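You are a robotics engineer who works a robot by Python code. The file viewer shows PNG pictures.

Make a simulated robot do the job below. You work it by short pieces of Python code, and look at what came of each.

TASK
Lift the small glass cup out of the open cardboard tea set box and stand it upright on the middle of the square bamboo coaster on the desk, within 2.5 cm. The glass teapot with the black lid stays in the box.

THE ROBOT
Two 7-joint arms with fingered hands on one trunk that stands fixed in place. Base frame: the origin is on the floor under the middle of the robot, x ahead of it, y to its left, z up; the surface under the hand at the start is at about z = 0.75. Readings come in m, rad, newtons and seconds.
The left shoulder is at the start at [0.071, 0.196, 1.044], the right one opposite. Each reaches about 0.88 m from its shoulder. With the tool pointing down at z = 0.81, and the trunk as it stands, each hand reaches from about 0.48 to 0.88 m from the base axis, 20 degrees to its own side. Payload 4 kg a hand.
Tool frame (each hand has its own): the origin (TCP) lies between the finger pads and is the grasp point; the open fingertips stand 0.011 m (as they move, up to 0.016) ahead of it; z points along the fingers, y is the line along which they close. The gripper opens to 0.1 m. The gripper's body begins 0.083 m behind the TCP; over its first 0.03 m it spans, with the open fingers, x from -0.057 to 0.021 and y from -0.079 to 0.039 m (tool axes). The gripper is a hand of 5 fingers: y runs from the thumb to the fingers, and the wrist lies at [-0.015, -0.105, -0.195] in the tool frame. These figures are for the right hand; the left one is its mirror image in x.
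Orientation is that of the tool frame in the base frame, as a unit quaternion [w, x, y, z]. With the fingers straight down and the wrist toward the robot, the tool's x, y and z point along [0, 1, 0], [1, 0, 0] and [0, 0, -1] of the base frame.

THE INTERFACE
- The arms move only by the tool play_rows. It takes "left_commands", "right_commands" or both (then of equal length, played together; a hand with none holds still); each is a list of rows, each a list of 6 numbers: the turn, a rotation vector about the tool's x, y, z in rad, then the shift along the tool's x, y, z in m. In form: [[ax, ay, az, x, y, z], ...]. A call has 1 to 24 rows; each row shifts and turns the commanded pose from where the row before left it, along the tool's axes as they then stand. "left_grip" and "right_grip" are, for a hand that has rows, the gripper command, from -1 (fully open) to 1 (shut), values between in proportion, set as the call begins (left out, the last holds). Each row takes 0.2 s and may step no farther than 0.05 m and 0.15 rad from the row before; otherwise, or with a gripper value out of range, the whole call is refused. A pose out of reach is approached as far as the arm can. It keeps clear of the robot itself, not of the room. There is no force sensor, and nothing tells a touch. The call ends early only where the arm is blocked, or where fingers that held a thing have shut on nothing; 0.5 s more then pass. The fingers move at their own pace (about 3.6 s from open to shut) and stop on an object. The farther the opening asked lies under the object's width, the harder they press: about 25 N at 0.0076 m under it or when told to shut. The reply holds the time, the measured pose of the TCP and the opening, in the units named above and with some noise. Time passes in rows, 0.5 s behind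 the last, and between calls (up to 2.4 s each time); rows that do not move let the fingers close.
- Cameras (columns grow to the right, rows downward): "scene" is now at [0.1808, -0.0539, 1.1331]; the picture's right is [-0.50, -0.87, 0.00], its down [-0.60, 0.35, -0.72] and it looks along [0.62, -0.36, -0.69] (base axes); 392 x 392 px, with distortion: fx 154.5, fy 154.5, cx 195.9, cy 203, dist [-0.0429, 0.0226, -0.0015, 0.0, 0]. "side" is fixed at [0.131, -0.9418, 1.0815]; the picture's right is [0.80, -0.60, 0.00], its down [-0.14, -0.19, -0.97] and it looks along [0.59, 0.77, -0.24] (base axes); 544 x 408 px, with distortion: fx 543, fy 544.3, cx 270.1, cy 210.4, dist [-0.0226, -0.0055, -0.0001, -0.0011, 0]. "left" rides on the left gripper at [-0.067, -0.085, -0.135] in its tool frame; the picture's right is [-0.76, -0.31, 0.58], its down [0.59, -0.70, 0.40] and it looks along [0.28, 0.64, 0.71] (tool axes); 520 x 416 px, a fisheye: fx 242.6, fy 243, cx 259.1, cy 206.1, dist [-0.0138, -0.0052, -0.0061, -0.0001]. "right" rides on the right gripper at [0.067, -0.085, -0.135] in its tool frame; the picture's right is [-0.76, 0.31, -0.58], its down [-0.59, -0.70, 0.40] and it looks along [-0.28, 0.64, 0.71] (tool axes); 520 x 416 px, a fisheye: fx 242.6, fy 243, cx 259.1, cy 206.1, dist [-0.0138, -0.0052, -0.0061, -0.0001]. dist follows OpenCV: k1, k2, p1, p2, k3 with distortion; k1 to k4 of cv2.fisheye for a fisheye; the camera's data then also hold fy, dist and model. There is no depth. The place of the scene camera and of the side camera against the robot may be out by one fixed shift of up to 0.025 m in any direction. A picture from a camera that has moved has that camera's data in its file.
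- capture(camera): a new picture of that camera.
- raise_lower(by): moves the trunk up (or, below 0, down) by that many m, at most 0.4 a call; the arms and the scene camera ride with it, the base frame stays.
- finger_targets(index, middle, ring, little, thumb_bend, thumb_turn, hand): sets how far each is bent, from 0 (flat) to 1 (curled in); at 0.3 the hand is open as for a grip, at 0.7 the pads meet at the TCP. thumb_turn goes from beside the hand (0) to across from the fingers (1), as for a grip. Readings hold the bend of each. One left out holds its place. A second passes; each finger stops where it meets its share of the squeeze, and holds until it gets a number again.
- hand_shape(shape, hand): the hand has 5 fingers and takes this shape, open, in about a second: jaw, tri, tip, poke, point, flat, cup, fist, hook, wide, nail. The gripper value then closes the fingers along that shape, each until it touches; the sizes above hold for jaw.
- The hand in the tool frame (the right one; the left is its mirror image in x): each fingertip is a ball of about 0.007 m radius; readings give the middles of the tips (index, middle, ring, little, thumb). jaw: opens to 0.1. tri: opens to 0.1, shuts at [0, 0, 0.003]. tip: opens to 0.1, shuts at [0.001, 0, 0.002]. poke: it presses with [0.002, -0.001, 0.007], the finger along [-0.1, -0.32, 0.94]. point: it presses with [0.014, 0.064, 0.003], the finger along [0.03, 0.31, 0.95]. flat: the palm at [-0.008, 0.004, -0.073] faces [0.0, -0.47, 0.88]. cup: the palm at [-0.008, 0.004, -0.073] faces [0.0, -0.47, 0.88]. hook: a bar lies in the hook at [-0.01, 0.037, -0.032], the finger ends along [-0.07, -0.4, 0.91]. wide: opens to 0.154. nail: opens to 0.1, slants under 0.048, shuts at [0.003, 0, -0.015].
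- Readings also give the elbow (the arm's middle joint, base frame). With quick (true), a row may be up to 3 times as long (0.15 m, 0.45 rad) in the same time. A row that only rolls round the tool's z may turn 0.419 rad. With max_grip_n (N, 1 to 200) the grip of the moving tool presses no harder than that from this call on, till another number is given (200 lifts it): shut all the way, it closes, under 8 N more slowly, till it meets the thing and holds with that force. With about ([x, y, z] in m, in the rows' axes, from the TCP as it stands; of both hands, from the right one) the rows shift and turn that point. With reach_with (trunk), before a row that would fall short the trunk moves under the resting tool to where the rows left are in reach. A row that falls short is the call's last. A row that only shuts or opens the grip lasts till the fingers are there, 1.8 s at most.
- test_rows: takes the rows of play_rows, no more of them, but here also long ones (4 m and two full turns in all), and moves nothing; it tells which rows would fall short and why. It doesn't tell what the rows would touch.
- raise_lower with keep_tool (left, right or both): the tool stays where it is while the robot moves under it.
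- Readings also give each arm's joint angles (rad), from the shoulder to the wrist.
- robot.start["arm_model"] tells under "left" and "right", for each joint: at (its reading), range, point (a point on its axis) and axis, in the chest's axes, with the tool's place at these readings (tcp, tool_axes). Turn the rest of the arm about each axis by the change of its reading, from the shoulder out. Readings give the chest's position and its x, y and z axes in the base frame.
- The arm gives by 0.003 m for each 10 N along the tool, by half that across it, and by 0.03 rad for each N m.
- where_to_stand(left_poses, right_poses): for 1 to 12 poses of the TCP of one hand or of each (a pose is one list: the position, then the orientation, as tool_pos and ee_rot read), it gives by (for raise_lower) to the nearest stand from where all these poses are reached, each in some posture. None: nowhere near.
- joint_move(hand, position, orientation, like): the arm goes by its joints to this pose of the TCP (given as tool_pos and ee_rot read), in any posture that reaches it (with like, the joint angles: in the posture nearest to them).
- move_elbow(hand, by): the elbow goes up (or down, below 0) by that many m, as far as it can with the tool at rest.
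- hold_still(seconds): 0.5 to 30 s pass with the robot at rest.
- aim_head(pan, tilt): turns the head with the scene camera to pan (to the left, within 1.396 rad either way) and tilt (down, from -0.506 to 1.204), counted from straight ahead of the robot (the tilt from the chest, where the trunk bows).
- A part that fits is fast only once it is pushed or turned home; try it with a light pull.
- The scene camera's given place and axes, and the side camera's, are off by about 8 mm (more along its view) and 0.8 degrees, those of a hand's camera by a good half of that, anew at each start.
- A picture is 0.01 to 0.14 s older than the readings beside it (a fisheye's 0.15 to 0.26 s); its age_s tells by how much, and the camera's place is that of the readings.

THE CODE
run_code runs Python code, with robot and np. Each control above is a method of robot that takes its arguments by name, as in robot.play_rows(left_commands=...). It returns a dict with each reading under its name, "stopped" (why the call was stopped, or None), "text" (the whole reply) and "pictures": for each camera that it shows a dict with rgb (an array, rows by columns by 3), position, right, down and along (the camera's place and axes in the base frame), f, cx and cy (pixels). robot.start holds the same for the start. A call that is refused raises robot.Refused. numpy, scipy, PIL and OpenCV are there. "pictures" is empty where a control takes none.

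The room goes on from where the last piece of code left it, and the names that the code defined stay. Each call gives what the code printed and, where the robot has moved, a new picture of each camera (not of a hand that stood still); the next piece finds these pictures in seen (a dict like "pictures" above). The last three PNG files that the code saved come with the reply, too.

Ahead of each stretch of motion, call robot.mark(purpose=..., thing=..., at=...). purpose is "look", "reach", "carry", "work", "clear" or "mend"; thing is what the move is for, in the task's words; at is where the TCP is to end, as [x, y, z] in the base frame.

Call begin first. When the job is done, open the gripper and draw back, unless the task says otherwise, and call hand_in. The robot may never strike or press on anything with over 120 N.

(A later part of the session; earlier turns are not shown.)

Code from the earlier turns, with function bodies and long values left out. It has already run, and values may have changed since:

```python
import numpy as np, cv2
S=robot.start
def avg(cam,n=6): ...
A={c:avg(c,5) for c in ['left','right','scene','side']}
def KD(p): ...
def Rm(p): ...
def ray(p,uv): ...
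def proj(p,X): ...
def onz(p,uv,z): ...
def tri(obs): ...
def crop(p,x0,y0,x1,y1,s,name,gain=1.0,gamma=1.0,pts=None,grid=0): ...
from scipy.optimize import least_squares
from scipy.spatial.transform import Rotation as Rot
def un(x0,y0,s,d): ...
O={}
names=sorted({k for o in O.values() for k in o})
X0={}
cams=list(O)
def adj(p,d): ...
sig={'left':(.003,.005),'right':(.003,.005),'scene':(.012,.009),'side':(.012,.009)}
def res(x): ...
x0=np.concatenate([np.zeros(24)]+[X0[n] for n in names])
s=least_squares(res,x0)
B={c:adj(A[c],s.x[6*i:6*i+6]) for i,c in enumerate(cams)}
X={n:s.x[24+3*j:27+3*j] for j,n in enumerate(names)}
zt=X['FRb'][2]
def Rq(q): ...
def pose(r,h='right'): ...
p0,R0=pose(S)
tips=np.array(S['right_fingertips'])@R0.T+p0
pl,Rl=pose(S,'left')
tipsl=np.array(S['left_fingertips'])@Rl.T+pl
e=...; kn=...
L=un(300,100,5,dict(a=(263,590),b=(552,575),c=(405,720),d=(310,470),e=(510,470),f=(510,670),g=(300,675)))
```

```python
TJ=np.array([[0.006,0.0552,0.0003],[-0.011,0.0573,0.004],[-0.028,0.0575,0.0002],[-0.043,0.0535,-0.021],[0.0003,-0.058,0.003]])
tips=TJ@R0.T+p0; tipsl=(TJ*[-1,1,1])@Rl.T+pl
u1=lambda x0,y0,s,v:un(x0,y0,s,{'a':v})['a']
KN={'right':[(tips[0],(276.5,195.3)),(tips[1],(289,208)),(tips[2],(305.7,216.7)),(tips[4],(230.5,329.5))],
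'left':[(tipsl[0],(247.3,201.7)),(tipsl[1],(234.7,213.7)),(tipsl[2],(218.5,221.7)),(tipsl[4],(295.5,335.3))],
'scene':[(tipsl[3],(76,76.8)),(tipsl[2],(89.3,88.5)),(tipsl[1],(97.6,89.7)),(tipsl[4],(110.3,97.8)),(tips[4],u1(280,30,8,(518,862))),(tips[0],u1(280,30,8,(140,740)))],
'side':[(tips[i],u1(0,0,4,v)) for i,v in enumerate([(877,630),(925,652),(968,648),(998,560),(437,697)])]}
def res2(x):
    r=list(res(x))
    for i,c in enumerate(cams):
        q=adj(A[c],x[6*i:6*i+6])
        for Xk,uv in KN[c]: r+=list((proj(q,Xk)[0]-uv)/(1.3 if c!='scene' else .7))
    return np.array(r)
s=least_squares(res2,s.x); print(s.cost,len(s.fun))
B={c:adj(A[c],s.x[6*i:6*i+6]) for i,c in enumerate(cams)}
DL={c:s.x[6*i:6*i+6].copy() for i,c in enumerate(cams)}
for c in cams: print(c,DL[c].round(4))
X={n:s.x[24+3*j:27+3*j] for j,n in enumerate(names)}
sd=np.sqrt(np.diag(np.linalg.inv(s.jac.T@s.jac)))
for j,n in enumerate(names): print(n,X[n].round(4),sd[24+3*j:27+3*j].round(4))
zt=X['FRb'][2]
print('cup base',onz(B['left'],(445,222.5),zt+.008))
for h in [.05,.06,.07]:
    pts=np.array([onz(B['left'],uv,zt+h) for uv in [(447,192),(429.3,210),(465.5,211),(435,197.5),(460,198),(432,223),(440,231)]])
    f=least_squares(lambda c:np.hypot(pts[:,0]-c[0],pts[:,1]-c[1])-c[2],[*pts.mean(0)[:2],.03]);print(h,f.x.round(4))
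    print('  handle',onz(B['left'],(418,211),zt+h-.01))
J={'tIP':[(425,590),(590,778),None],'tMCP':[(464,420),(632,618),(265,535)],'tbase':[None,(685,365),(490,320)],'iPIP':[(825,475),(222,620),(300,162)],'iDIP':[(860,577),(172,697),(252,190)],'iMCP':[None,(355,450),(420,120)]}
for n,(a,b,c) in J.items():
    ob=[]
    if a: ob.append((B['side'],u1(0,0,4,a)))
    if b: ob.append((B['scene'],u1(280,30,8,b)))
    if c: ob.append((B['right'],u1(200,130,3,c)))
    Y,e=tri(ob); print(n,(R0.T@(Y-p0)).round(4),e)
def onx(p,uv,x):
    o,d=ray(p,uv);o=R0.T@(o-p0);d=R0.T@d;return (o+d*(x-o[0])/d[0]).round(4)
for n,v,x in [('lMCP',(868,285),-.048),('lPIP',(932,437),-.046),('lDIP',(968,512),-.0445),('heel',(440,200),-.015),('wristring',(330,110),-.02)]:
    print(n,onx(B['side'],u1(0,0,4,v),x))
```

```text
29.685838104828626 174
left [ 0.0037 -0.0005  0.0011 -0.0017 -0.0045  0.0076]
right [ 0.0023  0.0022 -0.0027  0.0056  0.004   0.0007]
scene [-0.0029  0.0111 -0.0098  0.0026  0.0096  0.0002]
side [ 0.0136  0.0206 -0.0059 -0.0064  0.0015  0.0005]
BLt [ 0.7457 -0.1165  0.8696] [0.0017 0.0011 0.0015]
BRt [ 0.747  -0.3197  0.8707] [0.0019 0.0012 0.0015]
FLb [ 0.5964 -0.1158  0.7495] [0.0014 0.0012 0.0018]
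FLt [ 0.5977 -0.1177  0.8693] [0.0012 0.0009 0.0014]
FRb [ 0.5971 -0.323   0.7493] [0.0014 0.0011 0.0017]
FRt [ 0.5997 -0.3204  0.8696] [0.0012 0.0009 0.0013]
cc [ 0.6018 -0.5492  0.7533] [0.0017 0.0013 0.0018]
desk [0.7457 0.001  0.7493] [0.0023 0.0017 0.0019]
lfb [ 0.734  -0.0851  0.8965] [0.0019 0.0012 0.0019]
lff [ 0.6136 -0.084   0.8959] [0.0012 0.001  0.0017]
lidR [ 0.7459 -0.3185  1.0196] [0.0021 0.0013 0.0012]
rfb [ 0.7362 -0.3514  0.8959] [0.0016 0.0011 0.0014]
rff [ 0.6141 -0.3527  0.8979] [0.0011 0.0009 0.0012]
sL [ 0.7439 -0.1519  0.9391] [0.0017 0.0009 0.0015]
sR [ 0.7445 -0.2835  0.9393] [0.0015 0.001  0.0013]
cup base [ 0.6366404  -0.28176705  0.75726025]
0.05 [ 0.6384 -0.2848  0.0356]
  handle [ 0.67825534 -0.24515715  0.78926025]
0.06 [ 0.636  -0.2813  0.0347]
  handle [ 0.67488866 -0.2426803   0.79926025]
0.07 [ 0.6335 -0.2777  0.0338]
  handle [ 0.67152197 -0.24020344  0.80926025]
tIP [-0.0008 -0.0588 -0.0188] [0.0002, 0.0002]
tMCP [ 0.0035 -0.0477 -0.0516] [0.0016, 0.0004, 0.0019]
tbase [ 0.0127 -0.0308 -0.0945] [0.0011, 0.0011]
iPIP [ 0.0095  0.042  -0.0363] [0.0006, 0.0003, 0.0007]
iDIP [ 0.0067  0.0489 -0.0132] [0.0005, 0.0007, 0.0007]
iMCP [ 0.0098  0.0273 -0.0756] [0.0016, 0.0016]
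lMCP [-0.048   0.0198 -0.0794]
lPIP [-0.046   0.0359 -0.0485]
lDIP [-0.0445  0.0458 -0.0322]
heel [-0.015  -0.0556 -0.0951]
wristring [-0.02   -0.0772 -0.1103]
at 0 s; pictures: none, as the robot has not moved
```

```python
def circ(c,r,z,n=72):
    a=np.linspace(0,2*np.pi,n,endpoint=False);return np.stack([c[0]+r*np.cos(a),c[1]+r*np.sin(a),np.full(n,z)],1)
for z in [.845,.85,.855]:
    pts=np.array([onz(B['left'],uv,z) for uv in L.values()])
    f=least_squares(lambda c:np.hypot(pts[:,0]-c[0],pts[:,1]-c[1])-c[2],[*pts.mean(0)[:2],.03]);print(z,f.x.round(4))
for z in [.77,.78,.79,.80]:
    pts=np.array([onz(B['left'],u1(300,100,5,v),z) for v in [(570,630),(548,705),(475,770),(420,779),(300,700),(340,755)]])
    f=least_squares(lambda c:np.hypot(pts[:,0]-c[0],pts[:,1]-c[1])-c[2],[.69,-.18,.05]);print('body',z,f.x.round(4))
TP=np.array([0.692,-0.1805])
G=np.vstack([circ(TP,.0475,.851),circ(TP,.027,.867),circ(TP,.052,.785)])
def seg(a,b,n=40): return np.linspace(a,b,n)
bx=[(.598,-.1170),(.598,-.3215),(.747,-.3210),(.747,-.1165)]
GB=np.vstack([seg([*bx[i],z],[*bx[(i+1)%4],z]) for i in range(4) for z in (.75,.87)])
GC=np.vstack([circ((.636,-.282),.035,.81),circ((.636,-.282),.019,.757)])
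for c,(x0,y0,x1,y1,sc),n in [('left',(300,100,520,310,5),'a.png'),('right',(80,0,250,160,6),'b.png'),('side',(180,160,370,310,6),'c.png')]:
    crop(B[c],x0,y0,x1,y1,sc,n,1.8,.7,pts=[((255,0,0),proj(B[c],G)),((0,255,0),proj(B[c],GB)),((0,255,255),proj(B[c],GC))])
```

```text
0.845 [ 0.6955 -0.1814  0.0484]
0.85 [ 0.6934 -0.1809  0.0478]
0.855 [ 0.6912 -0.1803  0.0471]
body 0.77 [ 0.7011 -0.1819  0.0551]
body 0.78 [ 0.6974 -0.181   0.0538]
body 0.79 [ 0.6936 -0.1801  0.0525]
body 0.8 [ 0.6899 -0.1792  0.0512]
at 0 s; pictures: a.png, b.png, c.png
```

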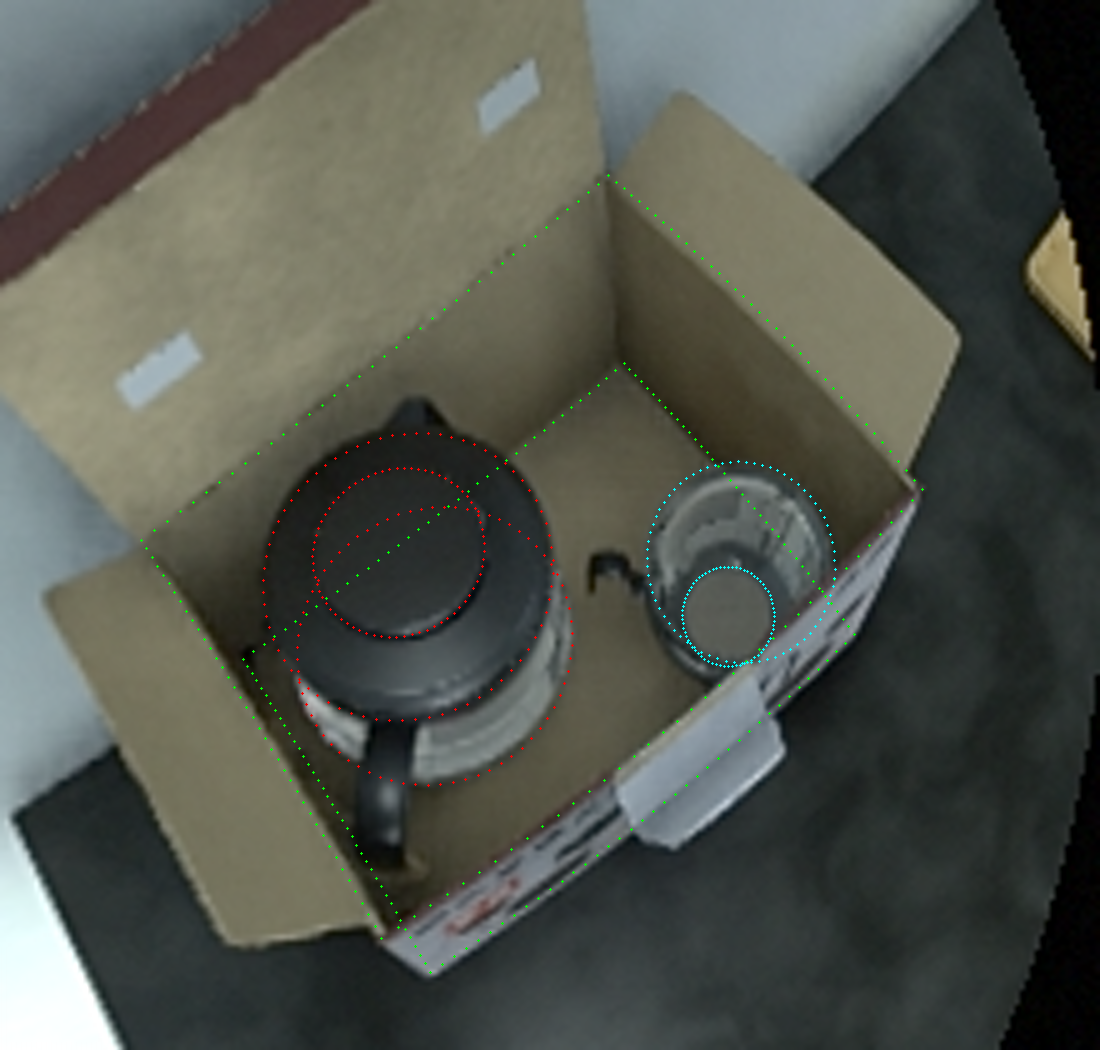

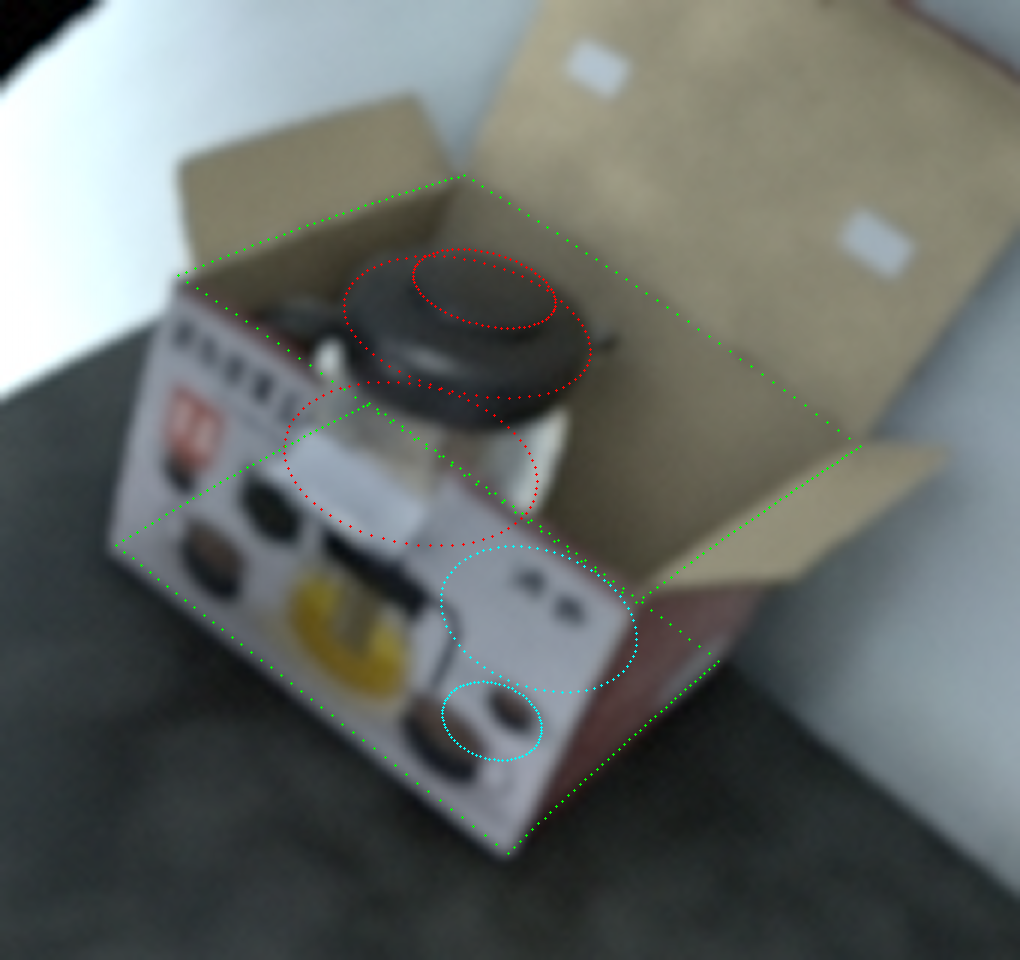

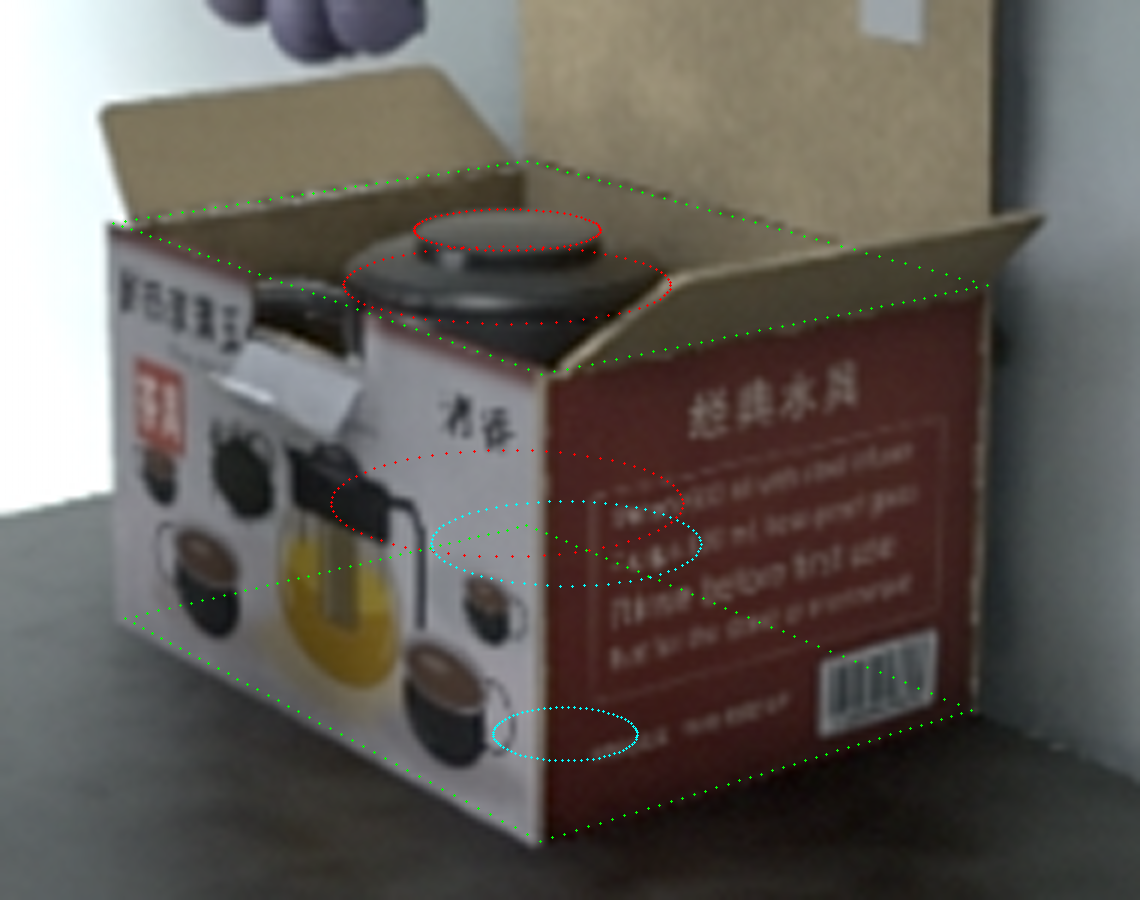

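```python
MCP=np.array([[.012,.028,-.076],[-.009,.030,-.078],[-.029,.028,-.078],[-.048,.020,-.079]])
def rot_to(P,piv,y):
    v=P[-1]-piv; Lr=np.hypot(v[1],v[2]); a=np.arcsin((y-piv[1])/Lr)-np.arctan2(v[1],v[2])
    Q=P-piv; c,s_=np.cos(a),np.sin(a)
    return np.stack([Q[:,0],Q[:,1]*c+Q[:,2]*s_,-Q[:,1]*s_+Q[:,2]*c],1)+piv
def hand(ys):
    H={}
    for i,n in enumerate(['index','middle','ring','little']):
        Pn=np.linspace(MCP[i],TJ[i],12); H[n]=(rot_to(Pn,MCP[i],ys[i]),np.interp(np.linspace(0,1,12),[0,.55,.7,1],[.0105,.010,.0078,.007]))
    T=np.array([[.011,-.031,-.095],[.0035,-.048,-.052],[0,-.059,-.019],[0,-.058,.003]])
    Pn=np.vstack([np.linspace(T[i],T[i+1],6) for i in range(3)])
    H['thumb']=(rot_to(Pn,T[0],ys[4]),np.concatenate([[.013,.014,.015,.014,.013,.011],[.011,.009,.009,.009,.009,.0105],[.0105,.009,.008,.008,.008,.008]]))
    pal=[]
    for x in np.linspace(-.046,.010,8):
        m=np.array([x,np.interp(x,MCP[::-1,0],MCP[::-1,1]),-.080]); pal+=list(np.linspace(m,[x,-.06,-.125],10))
    H['palm']=(np.array(pal+[[-.015,-.056,-.118]]),np.array([.012]*len(pal)+[.025]))
    H['cam']=(np.array([[.067,-.085,-.135],[-.015,-.07,-.145],[-.015,-.105,-.195]]),np.array([.03,.042,.05]))
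    return H
def sbox(P,lo,hi):
    q=np.maximum(np.array(lo)-P,P-np.array(hi));return np.linalg.norm(np.maximum(q,0),axis=1)+np.minimum(q.max(1),0)
def scyl(P,c,r,z0,z1):
    q=np.stack([np.hypot(P[:,0]-c[0],P[:,1]-c[1])-r,np.maximum(z0-P[:,2],P[:,2]-z1)],1);return np.linalg.norm(np.maximum(q,0),axis=1)+np.minimum(q.max(1),0)
def scap(P,a,b,r):
    a=np.array(a);b=np.array(b);t=np.clip((P-a)@(b-a)/((b-a)@(b-a)),0,1);return np.linalg.norm(P-a-t[:,None]*(b-a),axis=1)-r
CUP=dict(c=np.array([.636,-.282]),r=.033,z=.808,ha=np.radians(45))
def world(P,cup=True):
    W={'front':sbox(P,[.597,-.322,.75],[.601,-.117,.87]),'rwall':sbox(P,[.597,-.323,.75],[.747,-.3185,.87]),
    'back':np.minimum(sbox(P,[.743,-.9,.75],[.8,0,1.5]),sbox(P,[.725,-.32,1.016],[.747,-.117,1.023])),
    'pot':np.min([scyl(P,TP,.048,.83,.855),scyl(P,TP,.028,.83,.868),scyl(P,TP,.053,.755,.82),scap(P,[.72,-.205,.845],[.737,-.218,.85],.007)],0)}
    Q=P.copy();Q[:,0]=P[:,0]-np.clip(P[:,0],.605,.74);W['flap']=scap(Q,[0,-.321,.87],[0,-.353,.898],.002)
    if cup:
        h=np.array([np.cos(CUP['ha']),np.sin(CUP['ha'])]);d=P[:,:2]-CUP['c']
        Q=np.stack([d@h,d@[-h[1],h[0]],P[:,2]],1);W['handle']=sbox(Q,[.034,-.003,.77],[.056,.003,CUP['z']-.002])
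    return W
def clear(p,R,ys,cup=True):
    out={}
    for n,(Pn,r) in hand(ys).items():
        for k,d in world(Pn@R.T+p,cup).items():
            m=float((d-r).min())
            if k not in out or m<out[k][0]: out[k]=(m,n)
    return out
Rd=np.array([[0,1,0],[1,0,0],[0,0,-1.]])
def ori(yaw,roll,pitch):
    # roll>0: top of hand leans to +x tool ; pitch>0: top leans to +y tool
    return Rot.from_euler('z',yaw,degrees=True).as_matrix()@Rot.from_euler('x',-roll,degrees=True).as_matrix()@Rot.from_euler('y',pitch,degrees=True).as_matrix()@Rd
def gp(yaw,roll,pitch,depth=.015,at=None):
    a=np.radians(yaw if at is None else at);R=ori(yaw,roll,pitch)
    c=np.array([*(CUP['c']+CUP['r']*np.array([np.cos(a),np.sin(a)])),CUP['z']-depth])
    return c-R@np.array([-.001,0,.003]),R
fmt=lambda o:' '.join(f"{k}:{v[0]*1000:.1f}({v[1][:3]})" for k,v in o.items())
for yaw in [10,15,20,25]:
  for roll in [0,5,8,12]:
    p,R=gp(yaw,roll,0)
    print(yaw,roll,'shut',fmt(clear(p,R,[.009,.009,.009,.010,-.01])))
    print('     open',fmt(clear(p,R,[.02,.02,.021,.021,-.021])))
```

```text
10 0 shut front:21.4(pal) rwall:-10.7(lit) back:30.3(pal) pot:21.6(ind) flap:-10.0(lit) handle:8.4(ind)
     open front:20.3(thu) rwall:-10.5(lit) back:30.3(pal) pot:20.2(ind) flap:-9.8(lit) handle:14.1(ind)
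10 5 shut front:21.1(thu) rwall:-4.7(lit) back:31.6(pal) pot:15.8(ind) flap:-3.1(lit) handle:8.0(ind)
     open front:19.1(thu) rwall:-3.8(lit) back:31.6(pal) pot:15.6(ind) flap:-3.0(lit) handle:13.2(ind)
10 8 shut front:20.3(thu) rwall:-2.1(lit) back:32.4(pal) pot:12.1(ind) flap:0.3(lit) handle:7.4(ind)
     open front:18.3(thu) rwall:-1.1(lit) back:32.4(pal) pot:11.9(ind) flap:0.6(lit) handle:12.5(ind)
10 12 shut front:19.4(thu) rwall:-0.3(lit) back:33.4(pal) pot:7.1(ind) flap:5.3(lit) handle:6.6(ind)
     open front:17.4(thu) rwall:1.5(lit) back:33.4(pal) pot:6.9(ind) flap:5.8(lit) handle:11.2(ind)
15 0 shut front:21.5(thu) rwall:-5.4(lit) back:29.0(pal) pot:17.0(ind) flap:-4.8(lit) handle:4.9(ind)
     open front:19.5(thu) rwall:-5.1(lit) back:29.0(pal) pot:15.8(ind) flap:-4.6(lit) handle:9.7(ind)
15 5 shut front:19.6(thu) rwall:0.1(lit) back:30.9(pal) pot:11.5(ind) flap:1.8(lit) handle:4.2(ind)
     open front:17.7(thu) rwall:1.5(lit) back:30.9(pal) pot:11.0(ind) flap:2.2(lit) handle:8.8(ind)
15 8 shut front:18.6(thu) rwall:2.6(lit) back:32.0(pal) pot:7.9(ind) flap:5.3(lit) handle:3.6(ind)
     open front:16.6(thu) rwall:4.1(lit) back:32.0(pal) pot:7.6(ind) flap:5.8(lit) handle:8.2(ind)
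15 12 shut front:17.2(thu) rwall:4.1(lit) back:33.6(pal) pot:3.1(ind) flap:10.0(lit) handle:2.8(ind)
     open front:15.2(thu) rwall:6.8(lit) back:33.6(pal) pot:2.7(ind) flap:10.8(lit) handle:6.8(ind)
20 0 shut front:20.6(thu) rwall:0.2(lit) back:28.2(pal) pot:12.7(ind) flap:0.7(lit) handle:1.4(ind)
     open front:18.7(thu) rwall:0.5(lit) back:28.2(pal) pot:11.8(ind) flap:1.0(lit) handle:5.2(ind)
20 5 shut front:18.2(thu) rwall:5.1(lit) back:30.7(pal) pot:7.6(ind) flap:7.0(lit) handle:0.3(ind)
     open front:16.3(thu) rwall:6.9(lit) back:30.7(pal) pot:6.7(ind) flap:7.6(lit) handle:4.2(ind)
20 8 shut front:16.8(thu) rwall:7.2(lit) back:32.2(pal) pot:4.3(ind) flap:10.5(lit) handle:-0.4(ind)
     open front:14.9(thu) rwall:9.6(lit) back:32.2(pal) pot:3.7(ind) flap:11.1(lit) handle:3.6(ind)
20 12 shut front:15.0(thu) rwall:8.7(lit) back:34.3(pal) pot:-0.1(ind) flap:14.9(lit) handle:-1.2(ind)
     open front:13.1(thu) rwall:12.3(lit) back:34.3(pal) pot:-0.6(ind) flap:16.0(lit) handle:2.5(ind)
25 0 shut front:19.8(thu) rwall:5.9(lit) back:27.2(pal) pot:8.8(ind) flap:6.4(pal) handle:-2.4(ind)
     open front:18.0(thu) rwall:6.3(lit) back:27.2(pal) pot:7.7(ind) flap:6.4(pal) handle:0.5(ind)
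25 5 shut front:16.8(thu) rwall:10.2(lit) back:30.3(pal) pot:4.1(ind) flap:12.4(lit) handle:-3.6(ind)
     open front:15.0(thu) rwall:12.5(lit) back:30.3(pal) pot:2.9(ind) flap:13.1(lit) handle:-0.5(ind)
25 8 shut front:15.1(thu) rwall:12.0(lit) back:32.3(pal) pot:1.4(ind) flap:15.8(lit) handle:-4.4(ind)
     open front:13.2(thu) rwall:15.1(lit) back:32.3(pal) pot:0.2(ind) flap:16.6(lit) handle:-1.1(ind)
25 12 shut front:12.6(thu) rwall:13.4(lit) back:34.9(pal) pot:-2.4(ind) flap:20.0(lit) handle:-5.2(ind)
     open front:11.0(thu) rwall:17.9(lit) back:34.2(lit) pot:-3.2(ind) flap:21.2(lit) handle:-1.8(ind)
at 0 s; pictures: none, as the robot has not moved
```

```python
from scipy.spatial.transform import Slerp
from scipy.interpolate import PchipInterpolator
def quat(R): q=Rot.from_matrix(R).as_quat(); return [q[3],q[0],q[1],q[2]]
def rows(poses):
    out=[]
    for (pa,Ra),(pb,Rb) in zip(poses[:-1],poses[1:]):
        out.append([float(v) for v in [*Rot.from_matrix(Ra.T@Rb).as_rotvec(),*(Ra.T@(pb-pa))]])
    return out
def bez(Pc,t):
    Pc=[np.array(q,float) for q in Pc]
    while len(Pc)>1: Pc=[(1-t)*a+t*b for a,b in zip(Pc[:-1],Pc[1:])]
    return Pc[0]
def path(Pc,Ra,Rb,n):
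    sl=Slerp([0,1],Rot.from_matrix([Ra,Rb])); t=np.linspace(0,1,n+1); t=np.clip(t*t*(3-2*t),0,1)
    return [(bez(Pc,u),sl(u).as_matrix()) for u in t]
pg,Rg=gp(18,7,0,at=16); print(pg)
ph=np.array([pg[0]-.002,pg[1],.885])
T1=path([p0,[.55,-.34,.985],[ph[0]-.005,ph[1],.95],ph],R0,Rg,18)
for i,(p,R) in enumerate(T1):
    o=max(.022,.057-i*.2*.05/3.6)
    print(p.round(3),fmt(clear(p,R,[o,o,o,o,-o])))
print(robot.test_rows(right_commands=rows(T1))['text'])
up=np.array([0,0,.17]); Rp=ori(0,7,0); pp=np.array([.635,-.549,.797])
print(robot.test_rows(right_commands=rows([(p0,R0),(ph,Rg),(pg,Rg),(pg+up,Rg),(pp+[0,0,.1],Rp),(pp,Rp)]))['text'])
print(robot.where_to_stand(right_poses=[[*map(float,p),*map(float,quat(R))] for p,R in [(pg,Rg),(pg+up,Rg),(pp,Rp),(pp,Rg)]])['text'])
```

```text
[ 0.66730194 -0.27161229  0.79585577]
[ 0.363 -0.487  0.998] front:263.3(ind) rwall:262.7(ind) back:315.9(ind) pot:377.9(ind) flap:237.2(ind) handle:372.8(ind)
[ 0.368 -0.483  0.998] front:258.8(ind) rwall:258.2(ind) back:313.6(lit) pot:373.2(ind) flap:233.0(ind) handle:368.4(ind)
[ 0.382 -0.472  0.997] front:244.0(ind) rwall:243.5(ind) back:302.1(lit) pot:357.8(ind) flap:218.0(ind) handle:353.8(ind)
[ 0.403 -0.455  0.995] front:221.2(ind) rwall:220.6(ind) back:283.1(lit) pot:333.7(ind) flap:194.7(ind) handle:331.2(ind)
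[ 0.43  -0.435  0.992] front:192.9(ind) rwall:192.4(ind) back:258.4(lit) pot:303.5(ind) flap:165.7(ind) handle:303.0(ind)
[ 0.46  -0.412  0.988] front:162.2(ind) rwall:161.7(ind) back:230.1(lit) pot:269.6(ind) flap:134.0(ind) handle:271.8(ind)
[ 0.493 -0.388  0.983] front:132.3(ind) rwall:131.9(ind) back:196.4(ind) pot:234.4(ind) flap:103.2(ind) handle:240.1(ind)
[ 0.524 -0.365  0.977] front:106.7(ind) rwall:106.4(ind) back:161.7(ind) pot:200.0(ind) flap:76.4(mid) handle:209.8(ind)
[ 0.555 -0.343  0.97 ] front:88.9(ind) rwall:88.8(ind) back:130.1(mid) pot:168.1(ind) flap:56.8(mid) handle:182.7(ind)
[ 0.582 -0.324  0.961] front:78.2(mid) rwall:76.8(mid) back:101.6(mid) pot:139.8(ind) flap:50.8(rin) handle:159.5(ind)
[ 0.606 -0.308  0.951] front:69.0(thu) rwall:66.9(mid) back:76.5(pal) pot:115.7(ind) flap:45.7(rin) handle:140.5(ind)
[ 0.626 -0.295  0.941] front:56.1(thu) rwall:58.4(thu) back:55.9(pal) pot:95.6(ind) flap:44.2(rin) handle:125.1(ind)
[ 0.641 -0.286  0.93 ] front:47.8(thu) rwall:50.9(rin) back:40.7(pal) pot:78.9(ind) flap:42.5(rin) handle:112.2(ind)
[ 0.651 -0.279  0.919] front:43.5(thu) rwall:42.4(rin) back:32.1(pal) pot:64.9(ind) flap:39.0(rin) handle:101.0(ind)
[ 0.658 -0.275  0.908] front:40.5(thu) rwall:35.2(rin) back:30.5(pal) pot:53.1(ind) flap:34.3(rin) handle:90.8(ind)
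[ 0.662 -0.273  0.899] front:38.5(thu) rwall:29.6(rin) back:33.6(pal) pot:44.0(ind) flap:29.3(rin) handle:81.8(ind)
[ 0.664 -0.272  0.892] front:37.2(thu) rwall:25.6(rin) back:34.2(pal) pot:37.7(ind) flap:25.6(rin) handle:74.6(ind)
[ 0.665 -0.272  0.887] front:35.6(thu) rwall:23.4(rin) back:33.5(pal) pot:34.1(ind) flap:23.6(rin) handle:69.9(ind)
[ 0.665 -0.272  0.885] front:34.6(thu) rwall:22.7(rin) back:33.3(pal) pot:33.0(ind) flap:22.9(rin) handle:68.2(ind)
every row is in reach
right fingertips at the last pose, as now bent (base frame): [[0.714, -0.249, 0.885], [0.721, -0.265, 0.883], [0.726, -0.28, 0.889], [0.726, -0.293, 0.912], [0.608, -0.29, 0.883]]
every row is in reach
right fingertips at the last pose, as now bent (base frame): [[0.688, -0.543, 0.796], [0.691, -0.56, 0.795], [0.691, -0.577, 0.801], [0.687, -0.589, 0.823], [0.575, -0.549, 0.794]]
by: -0.1
at 0 s; pictures: scene, side
```

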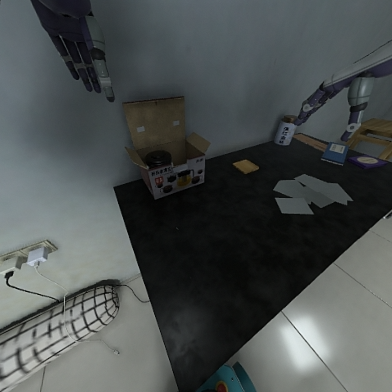

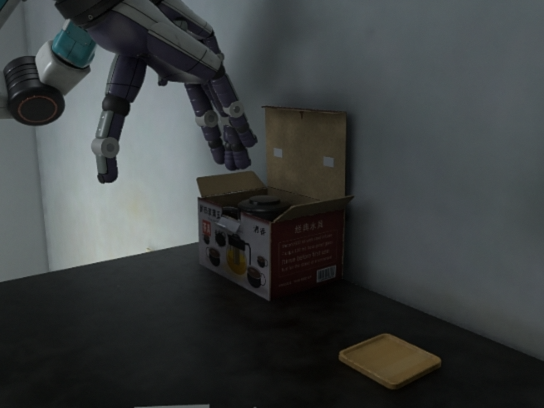

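```python
for nm,(p,R) in dict(g=(pg,Rg),up=(pg+up,Rg),pp=(pp,Rp),ppg=(pp,Rg),pm=(pp,ori(-15,7,0))).items():
    print(nm,robot.where_to_stand(right_poses=[[*map(float,p),*map(float,quat(R))]])['text'])
AM=S['arm_model']['right']; Cx=np.array(S['chest axes']).T; Cp=np.array(S['chest position'])
def fk(q,dz=0):
    R=np.eye(3);t=np.zeros(3);pts=[]
    for i in range(7):
        pt=np.array(AM['point'][i]);pts.append(R@pt+t)
        Ri=Rot.from_rotvec(np.array(AM['axis'][i])*(q[i]-AM['at'][i])).as_matrix()
        t=t+R@(pt-Ri@pt);R=R@Ri
    w=lambda v:Cx@v+Cp+[0,0,dz]
    return w(R@AM['tcp']+t),Cx@R@np.array(AM['tool_axes']).T,[w(v) for v in pts]
rg=np.array(AM['range'])
def ik(p,R,q,dz=0):
    def f(x):
        a,b,_=fk(x,dz);return np.concatenate([(a-p)*100,Rot.from_matrix(R.T@b).as_rotvec()*30,(x-q)*.3])
    r=least_squares(f,np.clip(q,rg[:,0]+1e-3,rg[:,1]-1e-3),bounds=(rg[:,0],rg[:,1]));return r.x,np.abs(r.fun[:6]).max()
for dz in [0,-.1]:
    q=np.array(AM['at'])
    for i,(p,R) in enumerate(T1+[(pg,Rg),(pg+up,Rg),(pp+[0,0,.1],Rp),(pp,Rp)]):
        q,e=ik(p,R,q,dz)
        if i%6==0 or i>17:
            pts=fk(q,dz)[2];print(dz,p.round(3),q.round(2),round(e,3),'elbow',pts[3].round(3),'wrist',pts[5].round(3))
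print(onz(B['scene'],(192,390),.75),onz(B['scene'],(391,210),.75))
```

```text
g by: 0.0
up by: 0.0
pp by: -0.2
ppg by: -0.2
pm by: -0.2
0 [ 0.363 -0.487  0.998] [-0.11  1.21  1.12  2.08  1.46 -1.82  0.18] 0.0 elbow [ 0.057 -0.527  0.948] wrist [ 0.258 -0.501  1.193]
0 [ 0.493 -0.388  0.983] [-0.28  1.67  0.81  2.02  1.5  -1.28  0.45] 0.001 elbow [ 0.113 -0.536  1.084] wrist [ 0.388 -0.405  1.178]
0 [ 0.641 -0.286  0.93 ] [-0.72  2.22  0.85  1.68  1.57 -0.83  0.5 ] 0.0 elbow [ 0.259 -0.456  1.171] wrist [ 0.537 -0.307  1.125]
0 [ 0.665 -0.272  0.885] [-0.84  2.29  0.85  1.6   1.55 -0.72  0.44] 0.0 elbow [ 0.289 -0.439  1.156] wrist [ 0.563 -0.296  1.08 ]
0 [ 0.667 -0.272  0.796] [-1.01  2.32  0.82  1.59  1.35 -0.57  0.59] 0.002 elbow [ 0.309 -0.434  1.12 ] wrist [ 0.565 -0.296  0.991]
0 [ 0.667 -0.272  0.966] [-0.77  2.29  0.97  1.54  1.67 -0.9   0.31] 0.002 elbow [ 0.28  -0.438  1.174] wrist [ 0.564 -0.296  1.161]
0 [ 0.635 -0.549  0.897] [-0.86  1.97  0.91  1.22  1.7  -0.85 -0.02] 0.002 elbow [ 0.214 -0.503  1.108] wrist [ 0.53  -0.54   1.092]
0 [ 0.635 -0.549  0.797] [-1.05  1.98  0.87  1.22  1.7  -0.62  0.02] 0.001 elbow [ 0.226 -0.502  1.079] wrist [ 0.53  -0.54   0.992]
-0.1 [ 0.363 -0.487  0.998] [-0.04  1.46  1.18  1.89  1.6  -1.89  0.23] 0.001 elbow [ 0.08  -0.541  0.933] wrist [ 0.258 -0.501  1.193]
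-0.1 [ 0.493 -0.388  0.983] [-0.29  1.81  1.02  1.85  1.66 -1.43  0.4 ] 0.001 elbow [ 0.132 -0.524  1.032] wrist [ 0.388 -0.405  1.178]
-0.1 [ 0.641 -0.286  0.93 ] [-0.66  2.24  1.02  1.56  1.7  -1.05  0.36] 0.0 elbow [ 0.254 -0.449  1.091] wrist [ 0.537 -0.307  1.125]
-0.1 [ 0.665 -0.272  0.885] [-0.76  2.29  1.01  1.52  1.68 -0.95  0.3 ] 0.0 elbow [ 0.278 -0.438  1.077] wrist [ 0.563 -0.296  1.08 ]
-0.1 [ 0.667 -0.272  0.796] [-0.88  2.27  0.95  1.59  1.53 -0.79  0.41] 0.001 elbow [ 0.288 -0.443  1.047] wrist [ 0.565 -0.296  0.991]
-0.1 [ 0.667 -0.272  0.966] [-0.7   2.35  1.1   1.38  1.79 -1.1   0.19] 0.003 elbow [ 0.279 -0.422  1.101] wrist [ 0.564 -0.296  1.161]
-0.1 [ 0.635 -0.549  0.897] [-0.75  2.03  1.02  1.12  1.72 -1.07 -0.08] 0.002 elbow [ 0.22  -0.493  1.037] wrist [ 0.53  -0.54   1.092]
-0.1 [ 0.635 -0.549  0.797] [-0.89  1.96  0.96  1.22  1.68 -0.86 -0.02] 0.001 elbow [ 0.214 -0.504  1.004] wrist [ 0.53  -0.54   0.992]
[ 0.14968446 -0.02076283  0.75      ] [ 0.15404285 -0.78096818  0.75      ]
at 0 s; pictures: scene, side
```

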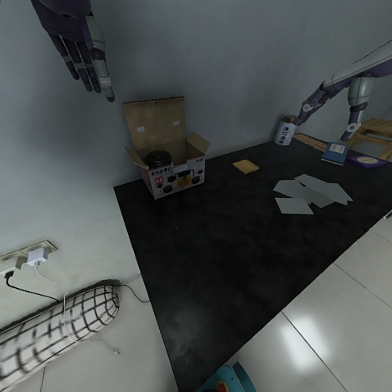

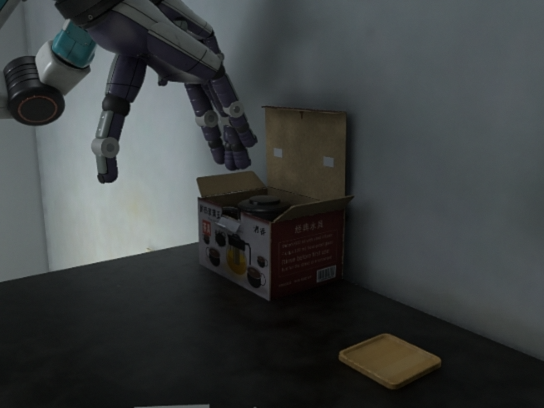

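```python
robot.mark(purpose="reach",thing="small glass cup",at=[float(v) for v in pg])
r=robot.play_rows(right_commands=rows(T1),right_grip=0.42)
cmd=T1[-1]
print(r['text']); print(cmd[0],quat(cmd[1]))
```

```text
time_s: 4.3
left_tool_pos: [0.6192, -0.0739, 1.0658]
left_ee_rot: [-0.001, 0.707, 0.707, -0.001]
left_opening: 0.0999
left_shape: jaw
left_bend: [0.3, 0.3, 0.3, 0.3, 0.3, 0.98]
left_fingertips: [[-0.006, 0.0547, 0.0006], [0.0106, 0.0575, 0.0034], [0.0272, 0.0572, 0.0002], [0.0435, 0.0526, -0.0208], [-0.0002, -0.0575, 0.0027]]
left_joint angles: [1.682, -0.072, -0.74, 1.333, 0.557, -2.011, 0.834]
left_elbow: [0.4125, 0.148, 1.0476]
right_tool_pos: [0.6642, -0.2712, 0.8851]
right_ee_rot: [0.049, 0.585, 0.809, -0.035]
right_opening: 0.0257
right_shape: jaw
right_bend: [0.58, 0.58, 0.58, 0.59, 0.59, 1.0]
right_fingertips: [[0.0059, 0.021, 0.0045], [-0.011, 0.0204, 0.0034], [-0.0255, 0.0223, 0.0015], [-0.0428, 0.0244, -0.0126], [-0.0003, -0.0212, 0.0033]]
right_joint angles: [-0.798, 2.313, 0.78, 1.611, 1.587, -0.679, 0.431]
right_elbow: [0.2878, -0.4339, 1.1632]
right joints allow a turn about the tool's z of: [1.396, -1.396]
trunk travel left (down, up): [-0.244, 0.503]
chest position: [0.0516, -0.0007, 1.0472]
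chest axes: [[0.9853, -0.0003, -0.171], [0.0003, 1.0, 0.0001], [0.171, -0.0002, 0.9853]]
head pan, tilt: [-0.522, 0.766]
[ 0.66530194 -0.27161229  0.885     ] [np.float64(0.049389305965470066), np.float64(0.586688914312294), np.float64(0.8075080146003027), np.float64(-0.03588343121258289)]
at 4 s; pictures: scene, right, side
```

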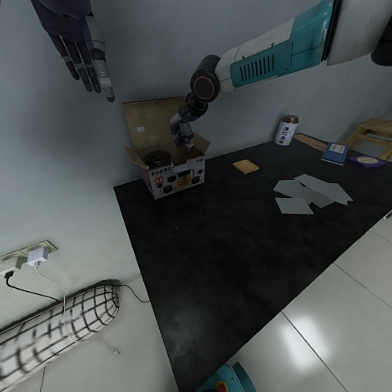

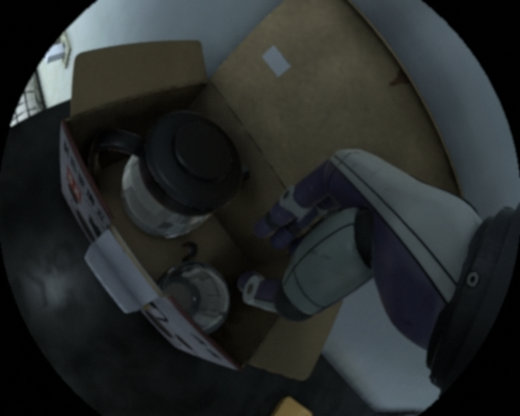

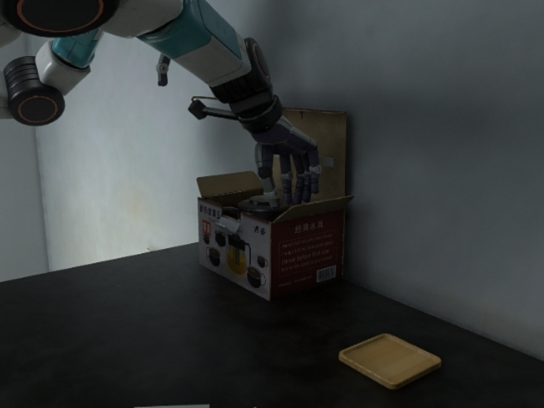

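```python
Rc0=Rm(A['right']); dloc=np.concatenate([Rc0.T@DL['right'][:3],Rc0.T@DL['right'][3:]])
def fix(c,p):
    if c=='right':
        Rc=Rm(p);return adj(p,np.concatenate([Rc@dloc[:3],Rc@dloc[3:]]))
    return adj(p,DL[c])
A1={c:avg(c,8) for c in ['right','left','side']}; B1={c:fix(c,A1[c]) for c in A1}
r1=r; p1,R1=pose(r1); t1=np.array(r1['right_fingertips'])@R1.T+p1
c='right'
crop(B1[c],50,70,330,390,4,'a.png',2.5,.7,grid=20,pts=[((255,0,0),proj(B1[c],G)),((0,255,0),proj(B1[c],GB)),((0,255,255),proj(B1[c],GC)),((255,255,0),proj(B1[c],t1))])
crop(B1[c],140,230,260,350,9,'b.png',3,.7,grid=10)
crop(B1['left'],340,130,520,300,6,'c.png',2,.7,grid=10,pts=[((255,255,0),proj(B1['left'],t1))])
print(B1[c]['position'])
```

```text
[ 0.55795358 -0.21861428  1.00759806]
at 4 s; pictures: a.png, b.png, c.png
```

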